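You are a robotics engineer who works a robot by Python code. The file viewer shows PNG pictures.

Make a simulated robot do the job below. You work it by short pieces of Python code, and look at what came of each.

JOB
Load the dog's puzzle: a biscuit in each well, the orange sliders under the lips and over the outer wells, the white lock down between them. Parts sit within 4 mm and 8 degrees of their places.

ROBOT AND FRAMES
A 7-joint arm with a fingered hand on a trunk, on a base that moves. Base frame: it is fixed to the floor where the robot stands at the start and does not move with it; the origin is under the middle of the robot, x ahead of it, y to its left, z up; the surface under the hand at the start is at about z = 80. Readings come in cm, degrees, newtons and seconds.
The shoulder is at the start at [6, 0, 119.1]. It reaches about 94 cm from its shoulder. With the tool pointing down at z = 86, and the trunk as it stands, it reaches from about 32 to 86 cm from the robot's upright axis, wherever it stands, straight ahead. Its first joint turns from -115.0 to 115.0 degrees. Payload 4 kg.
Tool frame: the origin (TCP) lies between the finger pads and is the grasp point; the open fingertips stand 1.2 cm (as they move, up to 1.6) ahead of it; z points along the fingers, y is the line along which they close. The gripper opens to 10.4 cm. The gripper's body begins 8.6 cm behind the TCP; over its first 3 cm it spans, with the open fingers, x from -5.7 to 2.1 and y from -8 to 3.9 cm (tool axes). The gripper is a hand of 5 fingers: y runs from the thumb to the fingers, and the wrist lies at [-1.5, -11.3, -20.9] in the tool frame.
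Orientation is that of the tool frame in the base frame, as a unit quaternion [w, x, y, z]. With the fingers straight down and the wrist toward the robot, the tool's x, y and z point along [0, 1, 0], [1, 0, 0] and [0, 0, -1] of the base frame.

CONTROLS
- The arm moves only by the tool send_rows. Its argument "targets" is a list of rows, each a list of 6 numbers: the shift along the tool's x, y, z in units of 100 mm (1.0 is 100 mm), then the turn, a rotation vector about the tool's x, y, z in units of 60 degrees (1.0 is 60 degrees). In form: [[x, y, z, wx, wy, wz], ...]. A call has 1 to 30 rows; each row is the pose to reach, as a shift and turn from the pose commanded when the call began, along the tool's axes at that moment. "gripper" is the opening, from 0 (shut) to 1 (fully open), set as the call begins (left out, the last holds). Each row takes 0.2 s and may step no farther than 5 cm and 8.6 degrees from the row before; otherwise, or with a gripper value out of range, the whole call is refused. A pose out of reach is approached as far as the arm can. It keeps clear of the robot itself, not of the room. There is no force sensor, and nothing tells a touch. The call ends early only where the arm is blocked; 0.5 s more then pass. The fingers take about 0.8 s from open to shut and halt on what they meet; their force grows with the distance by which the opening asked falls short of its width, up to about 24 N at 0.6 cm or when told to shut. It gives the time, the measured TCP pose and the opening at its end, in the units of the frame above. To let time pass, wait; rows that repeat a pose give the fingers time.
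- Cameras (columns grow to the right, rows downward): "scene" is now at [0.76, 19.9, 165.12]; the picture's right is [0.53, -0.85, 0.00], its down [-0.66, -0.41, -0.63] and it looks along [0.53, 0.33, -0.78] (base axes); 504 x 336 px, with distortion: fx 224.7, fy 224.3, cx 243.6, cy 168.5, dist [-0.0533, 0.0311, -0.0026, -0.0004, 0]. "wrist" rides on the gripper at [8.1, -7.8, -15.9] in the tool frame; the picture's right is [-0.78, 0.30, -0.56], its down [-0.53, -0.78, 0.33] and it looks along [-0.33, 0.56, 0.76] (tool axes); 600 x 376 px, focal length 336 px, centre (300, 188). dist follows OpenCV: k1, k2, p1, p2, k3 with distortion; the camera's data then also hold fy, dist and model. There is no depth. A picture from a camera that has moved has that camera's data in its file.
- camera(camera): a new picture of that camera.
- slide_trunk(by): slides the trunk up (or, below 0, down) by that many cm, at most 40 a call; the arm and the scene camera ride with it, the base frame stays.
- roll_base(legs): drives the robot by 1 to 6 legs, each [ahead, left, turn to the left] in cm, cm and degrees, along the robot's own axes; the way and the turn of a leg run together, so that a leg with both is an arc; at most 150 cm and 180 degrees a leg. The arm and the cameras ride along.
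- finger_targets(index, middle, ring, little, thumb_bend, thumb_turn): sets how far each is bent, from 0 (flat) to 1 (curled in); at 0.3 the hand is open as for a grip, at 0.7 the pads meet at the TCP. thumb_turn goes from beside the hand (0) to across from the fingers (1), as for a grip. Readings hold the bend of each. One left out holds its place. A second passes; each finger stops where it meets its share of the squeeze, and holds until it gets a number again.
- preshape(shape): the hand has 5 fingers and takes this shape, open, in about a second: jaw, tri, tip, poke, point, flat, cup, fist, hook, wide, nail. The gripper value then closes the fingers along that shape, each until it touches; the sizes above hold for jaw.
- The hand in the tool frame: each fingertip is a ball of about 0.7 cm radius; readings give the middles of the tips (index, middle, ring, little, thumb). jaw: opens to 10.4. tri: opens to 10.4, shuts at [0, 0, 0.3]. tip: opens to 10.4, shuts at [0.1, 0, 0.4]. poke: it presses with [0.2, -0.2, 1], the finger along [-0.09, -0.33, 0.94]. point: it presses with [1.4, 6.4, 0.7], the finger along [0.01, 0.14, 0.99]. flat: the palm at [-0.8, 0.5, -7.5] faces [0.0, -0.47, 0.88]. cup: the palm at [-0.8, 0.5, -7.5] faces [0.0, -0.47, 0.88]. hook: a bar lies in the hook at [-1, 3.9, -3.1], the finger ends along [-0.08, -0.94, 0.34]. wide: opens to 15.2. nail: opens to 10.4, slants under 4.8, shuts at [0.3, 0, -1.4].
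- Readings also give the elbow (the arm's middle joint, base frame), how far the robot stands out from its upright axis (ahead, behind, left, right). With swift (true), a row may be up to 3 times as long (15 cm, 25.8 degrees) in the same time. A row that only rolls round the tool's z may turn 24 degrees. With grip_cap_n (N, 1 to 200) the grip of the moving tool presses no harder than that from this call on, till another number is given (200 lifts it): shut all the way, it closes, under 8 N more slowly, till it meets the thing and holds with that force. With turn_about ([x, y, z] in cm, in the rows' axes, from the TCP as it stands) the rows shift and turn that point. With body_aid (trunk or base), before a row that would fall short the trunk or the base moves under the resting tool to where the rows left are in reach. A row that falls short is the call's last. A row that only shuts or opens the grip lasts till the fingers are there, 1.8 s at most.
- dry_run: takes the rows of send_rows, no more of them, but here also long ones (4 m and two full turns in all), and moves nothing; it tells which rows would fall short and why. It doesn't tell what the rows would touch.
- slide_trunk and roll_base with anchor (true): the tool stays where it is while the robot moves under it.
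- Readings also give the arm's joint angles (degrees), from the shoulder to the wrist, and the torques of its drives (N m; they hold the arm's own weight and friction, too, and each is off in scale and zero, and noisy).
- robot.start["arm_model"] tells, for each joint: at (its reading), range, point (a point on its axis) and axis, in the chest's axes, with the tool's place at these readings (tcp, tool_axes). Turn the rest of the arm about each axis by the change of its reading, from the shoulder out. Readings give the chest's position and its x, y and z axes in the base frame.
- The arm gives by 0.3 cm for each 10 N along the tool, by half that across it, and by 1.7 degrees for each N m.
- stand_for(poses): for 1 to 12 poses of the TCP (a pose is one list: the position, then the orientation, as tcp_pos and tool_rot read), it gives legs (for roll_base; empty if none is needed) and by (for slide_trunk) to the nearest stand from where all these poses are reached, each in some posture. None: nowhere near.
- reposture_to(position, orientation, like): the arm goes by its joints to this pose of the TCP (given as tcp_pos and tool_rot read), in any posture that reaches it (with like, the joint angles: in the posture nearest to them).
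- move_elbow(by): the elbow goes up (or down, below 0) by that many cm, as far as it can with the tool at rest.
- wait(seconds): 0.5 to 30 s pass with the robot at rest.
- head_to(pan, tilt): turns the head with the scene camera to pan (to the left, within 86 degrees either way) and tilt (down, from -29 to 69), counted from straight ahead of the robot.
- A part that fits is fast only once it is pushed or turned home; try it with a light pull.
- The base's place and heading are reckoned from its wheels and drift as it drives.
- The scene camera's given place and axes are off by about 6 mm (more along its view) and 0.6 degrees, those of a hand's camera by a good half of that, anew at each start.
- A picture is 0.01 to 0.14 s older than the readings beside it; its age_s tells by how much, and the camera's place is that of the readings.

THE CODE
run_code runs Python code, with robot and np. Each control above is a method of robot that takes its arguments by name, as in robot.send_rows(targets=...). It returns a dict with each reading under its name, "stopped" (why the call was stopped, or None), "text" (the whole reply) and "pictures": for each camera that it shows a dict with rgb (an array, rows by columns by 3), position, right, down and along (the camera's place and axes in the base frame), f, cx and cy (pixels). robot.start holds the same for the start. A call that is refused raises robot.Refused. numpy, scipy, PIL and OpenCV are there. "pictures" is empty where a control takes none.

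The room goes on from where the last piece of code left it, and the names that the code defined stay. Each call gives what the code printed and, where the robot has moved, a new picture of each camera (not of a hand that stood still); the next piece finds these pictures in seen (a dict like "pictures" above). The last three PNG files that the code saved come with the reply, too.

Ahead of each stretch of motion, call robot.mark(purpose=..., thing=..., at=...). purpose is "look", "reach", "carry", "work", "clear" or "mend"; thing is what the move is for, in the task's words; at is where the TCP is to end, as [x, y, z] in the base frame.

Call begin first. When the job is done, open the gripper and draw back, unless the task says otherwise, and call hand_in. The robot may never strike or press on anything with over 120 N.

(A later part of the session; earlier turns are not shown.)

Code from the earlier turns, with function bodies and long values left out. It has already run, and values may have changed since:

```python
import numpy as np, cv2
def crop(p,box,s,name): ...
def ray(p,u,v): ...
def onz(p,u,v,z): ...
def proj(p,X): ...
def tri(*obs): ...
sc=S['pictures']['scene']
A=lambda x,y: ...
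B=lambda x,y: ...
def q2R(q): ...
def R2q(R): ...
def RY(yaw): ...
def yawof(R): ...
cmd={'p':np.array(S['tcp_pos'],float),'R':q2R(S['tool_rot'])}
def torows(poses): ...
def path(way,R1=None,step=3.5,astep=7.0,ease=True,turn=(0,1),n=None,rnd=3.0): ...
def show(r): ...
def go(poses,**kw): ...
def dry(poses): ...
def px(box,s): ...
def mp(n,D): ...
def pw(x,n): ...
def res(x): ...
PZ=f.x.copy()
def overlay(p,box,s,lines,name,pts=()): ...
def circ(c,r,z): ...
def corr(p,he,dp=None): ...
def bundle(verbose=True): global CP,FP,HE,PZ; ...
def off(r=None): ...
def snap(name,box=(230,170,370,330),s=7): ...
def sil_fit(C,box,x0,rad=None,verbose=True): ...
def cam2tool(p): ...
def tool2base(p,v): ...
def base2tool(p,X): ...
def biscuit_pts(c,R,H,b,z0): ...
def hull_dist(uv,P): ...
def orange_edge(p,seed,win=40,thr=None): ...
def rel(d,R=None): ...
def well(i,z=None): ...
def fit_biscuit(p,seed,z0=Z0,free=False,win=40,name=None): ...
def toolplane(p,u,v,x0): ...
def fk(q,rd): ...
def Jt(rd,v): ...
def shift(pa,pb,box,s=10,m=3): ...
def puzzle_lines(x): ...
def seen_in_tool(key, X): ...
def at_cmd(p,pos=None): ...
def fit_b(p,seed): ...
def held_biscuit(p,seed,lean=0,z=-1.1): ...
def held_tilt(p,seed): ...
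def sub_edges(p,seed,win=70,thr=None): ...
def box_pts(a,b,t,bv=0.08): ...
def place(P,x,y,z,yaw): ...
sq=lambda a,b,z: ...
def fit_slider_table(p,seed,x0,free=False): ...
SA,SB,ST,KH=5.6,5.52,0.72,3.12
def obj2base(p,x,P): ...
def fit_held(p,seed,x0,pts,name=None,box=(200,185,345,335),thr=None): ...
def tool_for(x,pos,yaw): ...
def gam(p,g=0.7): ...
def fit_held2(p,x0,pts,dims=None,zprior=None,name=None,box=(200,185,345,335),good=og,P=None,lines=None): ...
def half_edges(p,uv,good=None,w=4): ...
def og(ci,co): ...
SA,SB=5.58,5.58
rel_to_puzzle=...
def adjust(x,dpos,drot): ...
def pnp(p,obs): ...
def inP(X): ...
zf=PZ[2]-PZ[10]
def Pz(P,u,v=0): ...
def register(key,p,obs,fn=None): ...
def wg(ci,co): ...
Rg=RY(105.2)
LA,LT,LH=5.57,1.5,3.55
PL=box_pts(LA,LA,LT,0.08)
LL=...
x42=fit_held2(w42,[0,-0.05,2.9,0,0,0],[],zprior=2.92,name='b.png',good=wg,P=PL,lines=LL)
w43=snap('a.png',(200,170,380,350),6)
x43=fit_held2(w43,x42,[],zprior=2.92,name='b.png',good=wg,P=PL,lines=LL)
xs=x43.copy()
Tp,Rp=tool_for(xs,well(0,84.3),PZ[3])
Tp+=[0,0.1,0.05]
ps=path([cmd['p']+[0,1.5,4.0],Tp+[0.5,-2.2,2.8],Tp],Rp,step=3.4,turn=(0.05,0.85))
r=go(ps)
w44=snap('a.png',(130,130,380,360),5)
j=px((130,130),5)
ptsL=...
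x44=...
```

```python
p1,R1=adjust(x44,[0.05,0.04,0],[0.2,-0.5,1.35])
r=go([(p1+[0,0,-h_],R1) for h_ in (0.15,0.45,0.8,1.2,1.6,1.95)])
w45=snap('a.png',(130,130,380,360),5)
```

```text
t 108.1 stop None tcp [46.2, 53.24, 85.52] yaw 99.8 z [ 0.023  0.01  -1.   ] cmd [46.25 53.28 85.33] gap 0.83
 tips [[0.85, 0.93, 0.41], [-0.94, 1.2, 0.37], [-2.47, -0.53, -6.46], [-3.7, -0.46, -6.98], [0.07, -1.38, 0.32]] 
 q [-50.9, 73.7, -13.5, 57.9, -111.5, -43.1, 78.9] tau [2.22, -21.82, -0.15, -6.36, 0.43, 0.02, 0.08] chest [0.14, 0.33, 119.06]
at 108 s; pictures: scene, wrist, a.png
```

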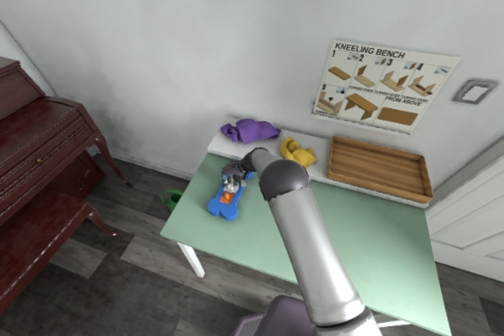

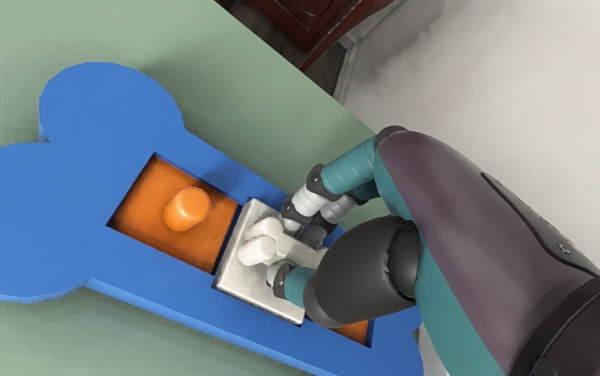

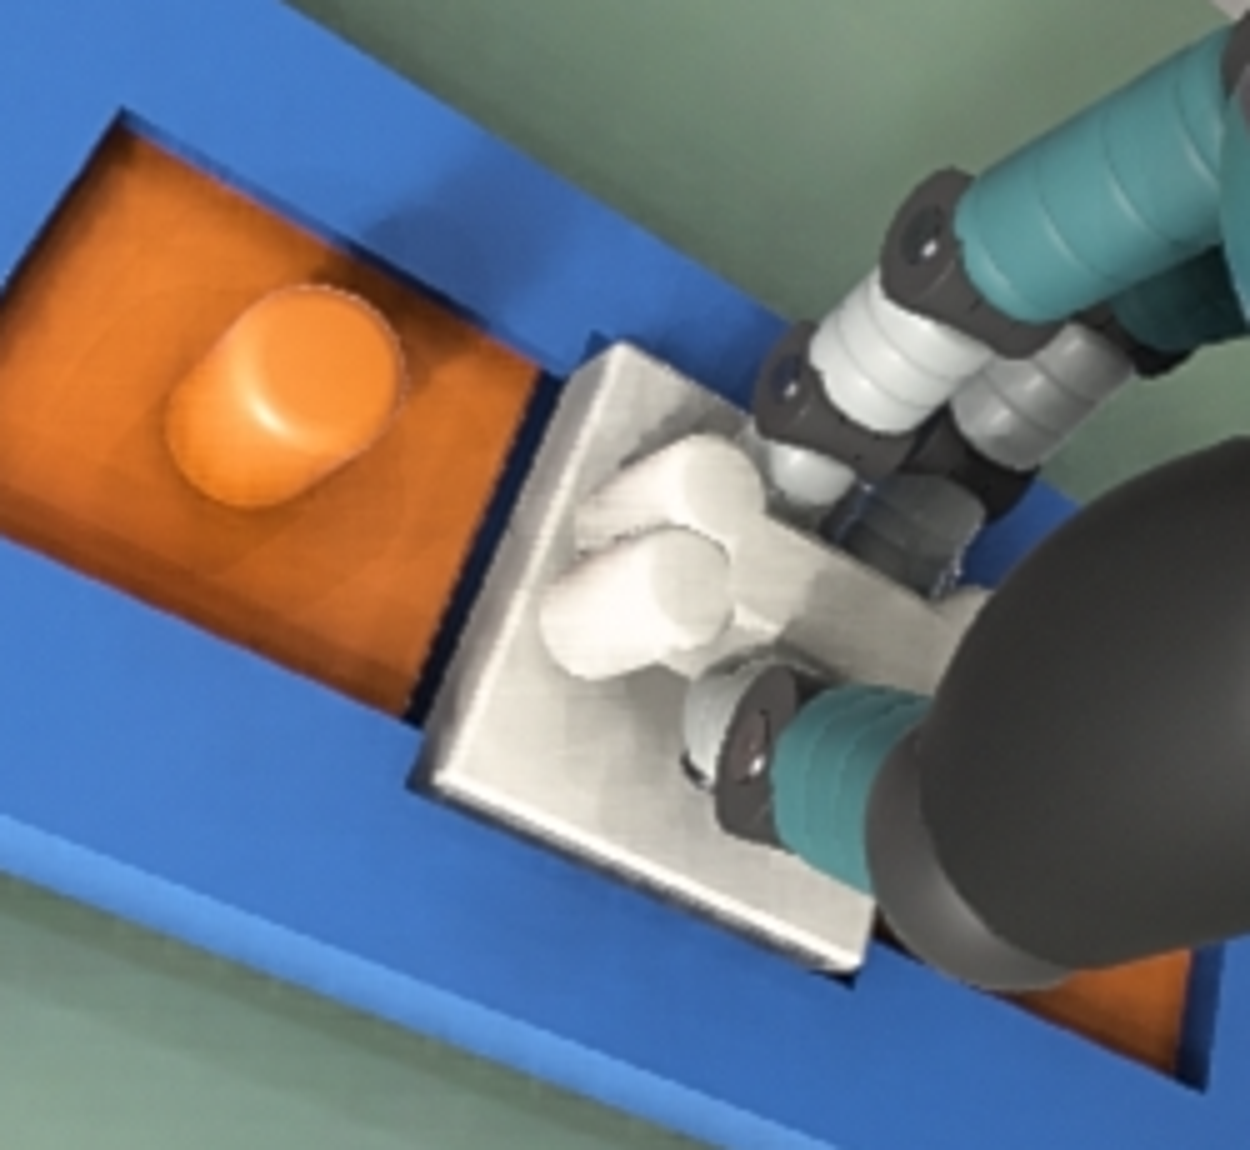

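```python
register('w45',w45,[(('end',-1,1),j(123,104)),(('gap',-1,1),j(593,328)),(('lip',-1,-1),j(425,731)),(('gap',-1,-1),j(404,786)),(('gap',1,-1),j(854,992)),(('end',1,-1),j(1207,1094)),(('end',-1,-1),(105,225))])
C=CP['w45']
LLb=[(Pz(sq(LA,LA,LT),0),'red')]+[(Pz(circ([a_*1.9,b_*0.6],0.6,LH),0),'green') for a_ in (1,-1) for b_ in (1,-1)]+puzzle_lines(PZ)[:1]
overlay(C,(200,185,345,335),8,LLb,'a.png')
print([v.round(2) for v in rel_to_puzzle('w45',x44)], shift(w44,w45,(236,215,285,268)))
```

```text
pose corr [ 0.03 -0.04 -0.15 -0.    0.08  0.07] rms 0.64
[array([-0.  , -0.01, -1.08]), array([-0.19,  0.16, -0.33])] (np.float64(0.6), np.float64(0.0), 0.94)
at 108 s; pictures: a.png
```

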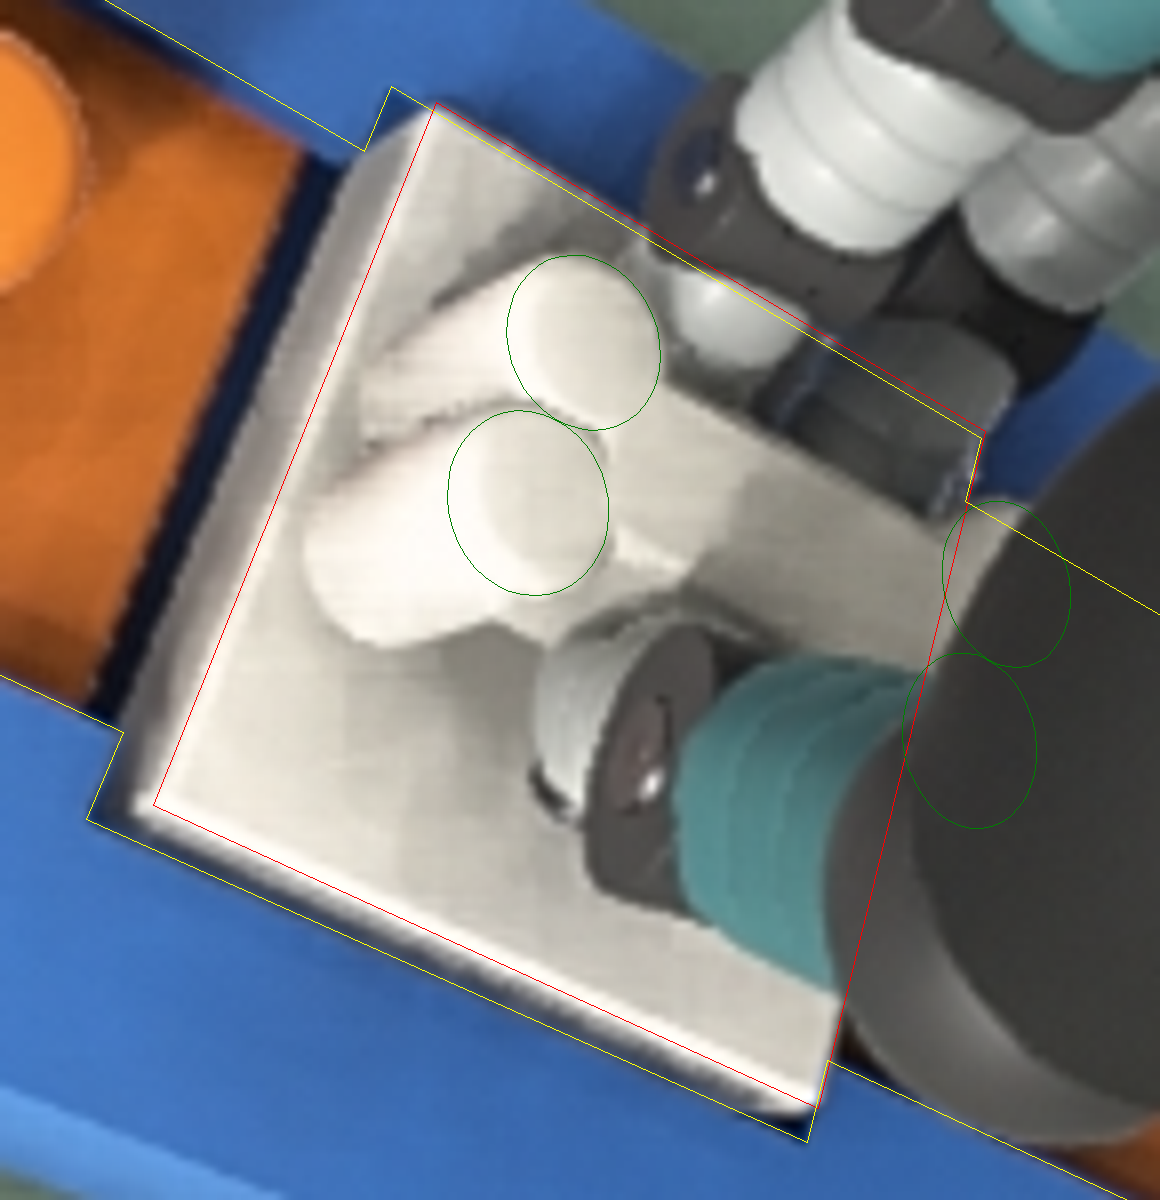

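```python
p0=cmd['p'].copy()
robot.mark(purpose='work',thing='white lock',at=[float(x) for x in p0+[0,0,-0.25]])
r=go([(p0+[0,0,-0.25],R1)])
w46=snap('b.png',(130,130,380,360),5)
print(shift(w45,w46,(140,140,215,215)),shift(w45,w46,(236,215,285,268)))
robot.mark(purpose='clear',thing='white lock',at=[44.5,46,99])
r=go([(cmd['p'],R1)],gripper=0.36)
r=go(path([cmd['p']+[0,0,6.5],[46.0,47.0,98.0]],R1,step=3.2,rnd=2.5))
w47=snap('a.png',(130,90,380,330),5)
```

```text
t 108.5 stop None tcp [46.26, 53.32, 85.38] yaw 99.8 z [ 0.023  0.012 -1.   ] cmd [46.25 53.28 85.08] gap 0.89
 tips [[0.85, 0.93, 0.41], [-0.86, 1.06, 0.26], [-2.47, -0.53, -6.46], [-3.7, -0.46, -6.98], [0.07, -1.38, 0.32]] 
 q [-50.9, 73.9, -13.5, 57.6, -111.5, -43.1, 79.0] tau [2.67, -19.11, -0.91, -5.29, 0.35, 0.25, 0.05] chest [0.27, 0.2, 119.1]
(np.float64(-0.1), np.float64(0.0), 1.0) (np.float64(0.3), np.float64(0.3), 0.99)
t 110.1 stop None tcp [46.3, 53.22, 85.05] yaw 99.8 z [ 0.023  0.012 -1.   ] cmd [46.25 53.28 85.08] gap 3.73
 tips [[0.81, 2.46, 0.46], [-0.87, 2.5, 0.41], [-2.43, -0.6, -5.62], [-3.78, -0.81, -6.18], [0.0, -2.66, 0.28]] 
 q [-50.7, 74.1, -13.4, 57.6, -111.3, -43.0, 78.6] tau [2.33, -21.21, -0.52, -6.52, 0.35, -0.1, 0.14] chest [0.19, 0.36, 119.09]
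t 112.3 stop None tcp [45.99, 46.94, 97.78] yaw 99.8 z [ 0.023  0.01  -1.   ] cmd [46. 47. 98.] gap 3.77
 tips [[0.82, 2.61, 0.36], [-0.87, 2.5, 0.41], [-2.52, -0.76, -5.6], [-3.78, -0.81, -6.18], [0.0, -2.66, 0.28]] 
 q [-49.6, 54.0, -16.3, 74.9, -115.2, -48.8, 78.1] tau [1.99, -21.61, -0.94, -6.46, 0.52, -0.16, 0.1] chest [0.25, 0.25, 119.12]
at 112 s; pictures: scene, wrist, b.png, a.png
```

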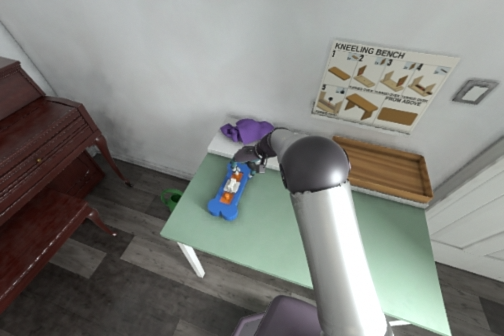

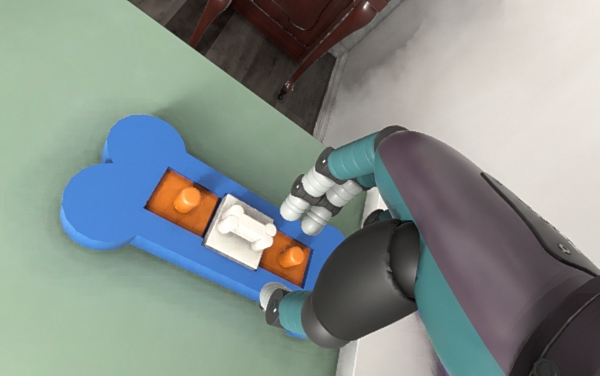

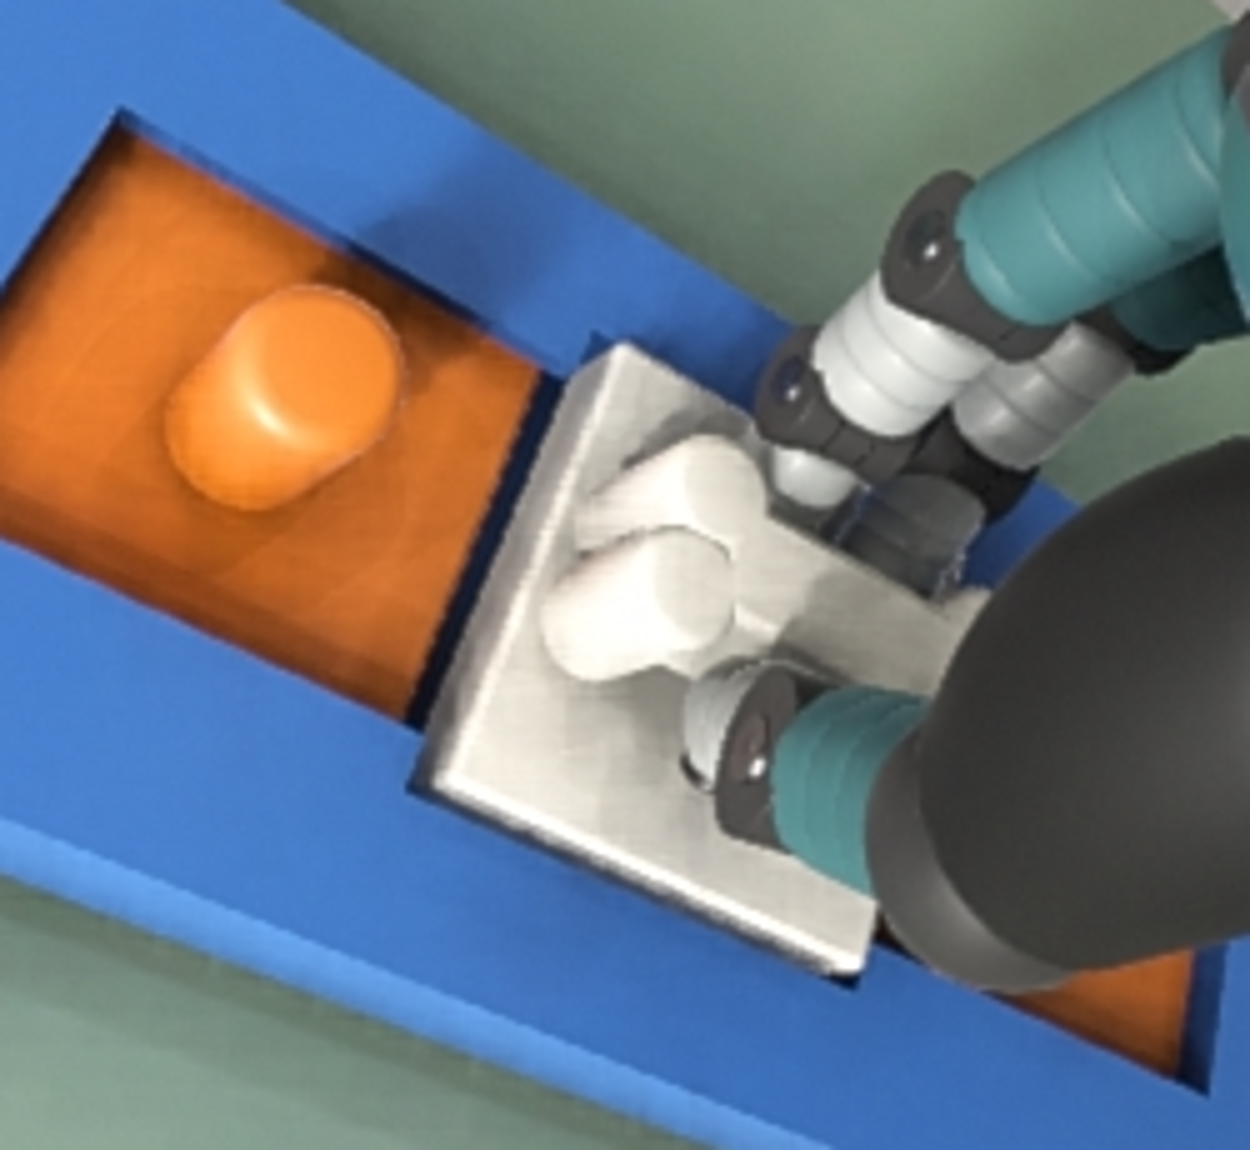

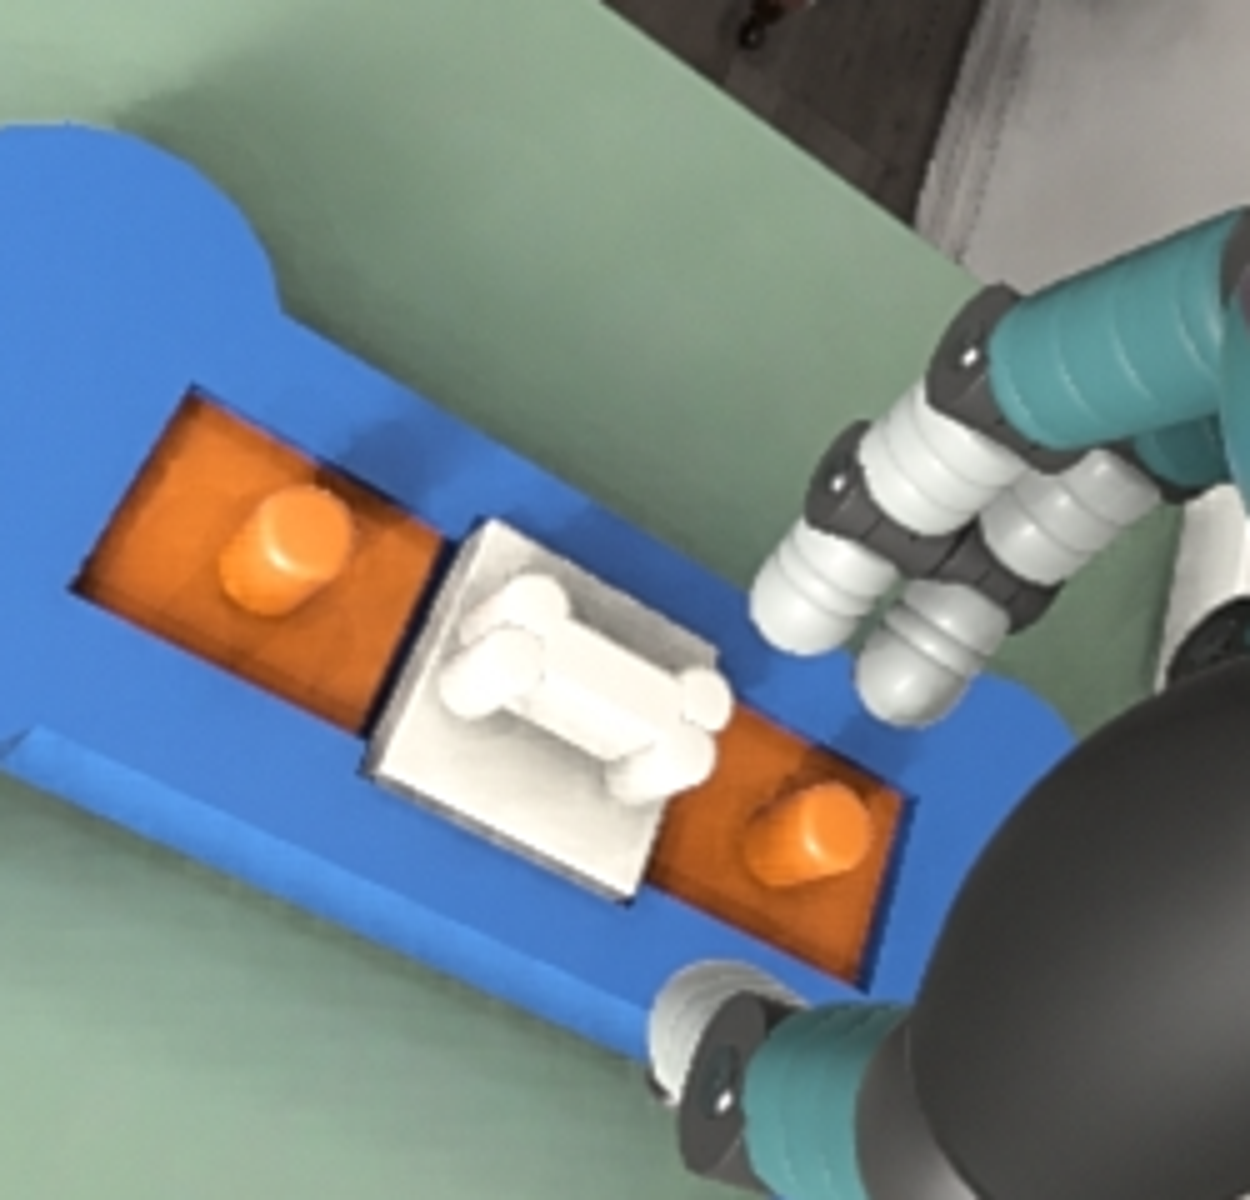

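```python
m=px((130,90),5)
register('w47',w47,[(('end',-1,1),m(193,381)),(('end',-1,-1),m(68,589)),(('gap',-1,-1),m(358,772)),(('gap',1,-1),m(629,908)),(('end',1,-1),m(868,996)),(('end',1,1),m(919,797))])
C=CP['w47']
print('knobs',inP(onz(C,*m(308,523),zf+KH)),inP(onz(C,*m(833,820),zf+KH)))
cs=np.array([inP(onz(C,*m(*xy),zf+LT-0.03)) for xy in [(492,517),(719,649),(632,896),(375,769)]]);print(cs,cs.mean(0))
Ls=puzzle_lines(PZ)[:1]+[(Pz(sq(LA,LA,LT),0),'red')]+[(Pz(circ([0,0],.7,KH),u),'green') for u in (5.98,-5.98)]
overlay(C,(135,155,325,300),6,Ls,'a.png')
crop(np.hstack([sc['rgb'][110:240,195:445]]),(0,0,250,130),5,'b.png'); crop(seen['scene'],(195,110,445,240),5,'c.png')
```

```text
pose corr [ 0.04 -0.11 -0.1  -0.   -0.01  0.13] rms 0.4
knobs [-6.17 -0.03  2.03] [ 5.73 -0.14  2.03]
[[-2.81  2.82  0.38]
 [ 2.83  2.82  0.38]
 [ 2.82 -2.83  0.38]
 [-2.84 -2.86  0.38]] [ 0.     -0.0125  0.38  ]
at 112 s; pictures: a.png, b.png, c.png
```

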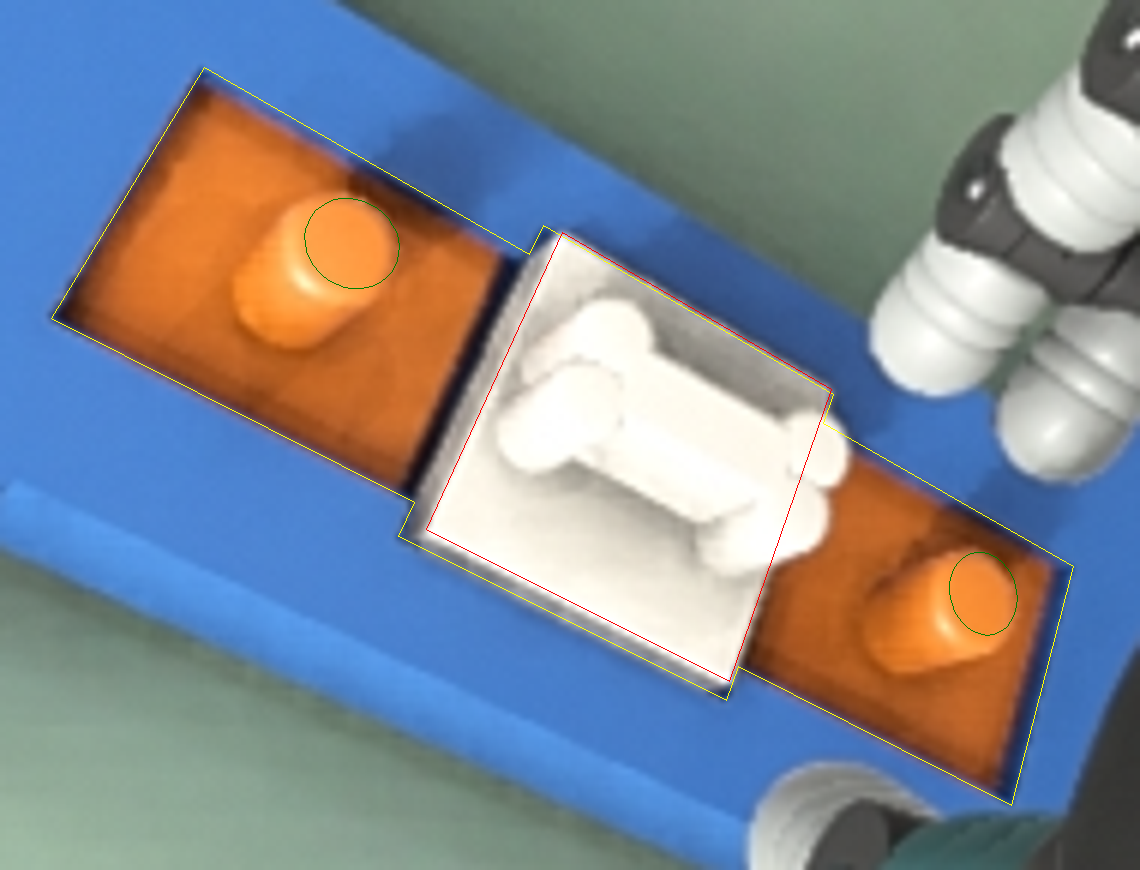

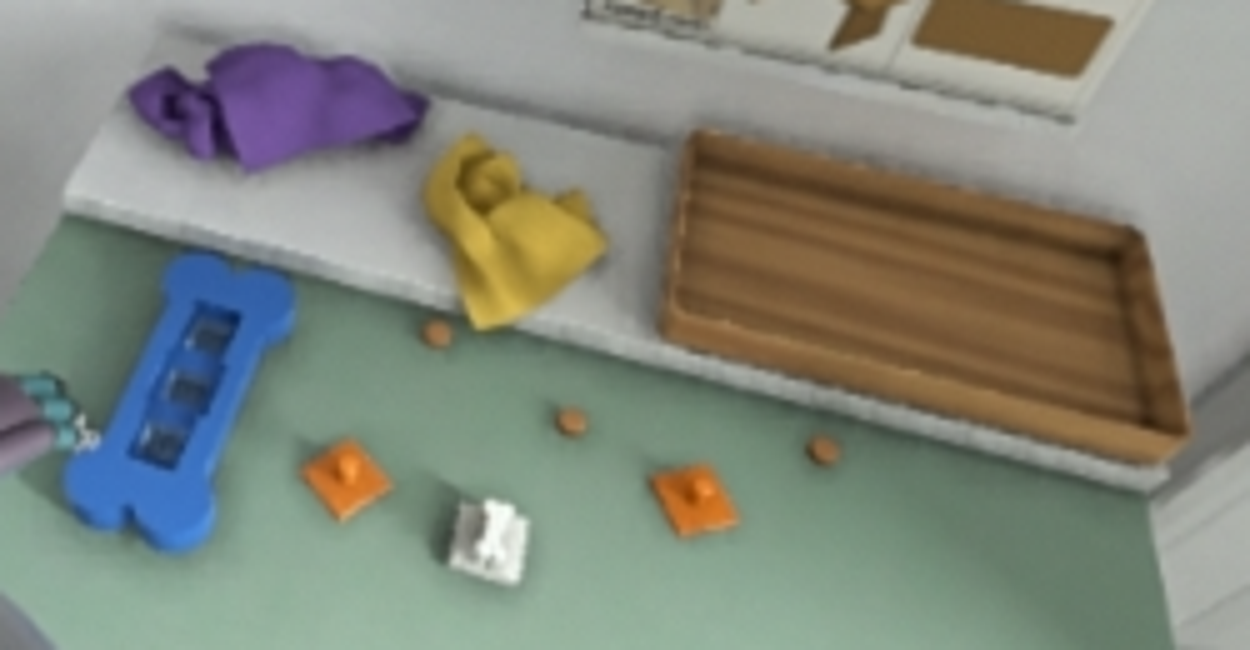

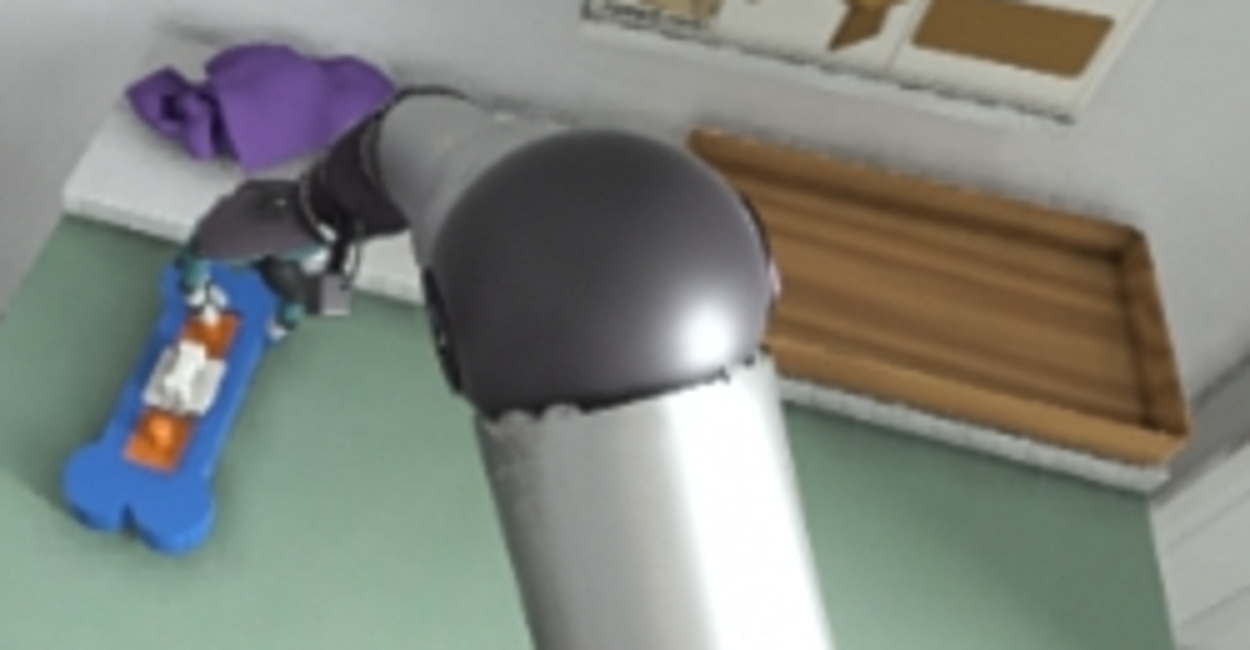

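Request:
hand_in()

```text
Handed in.
```

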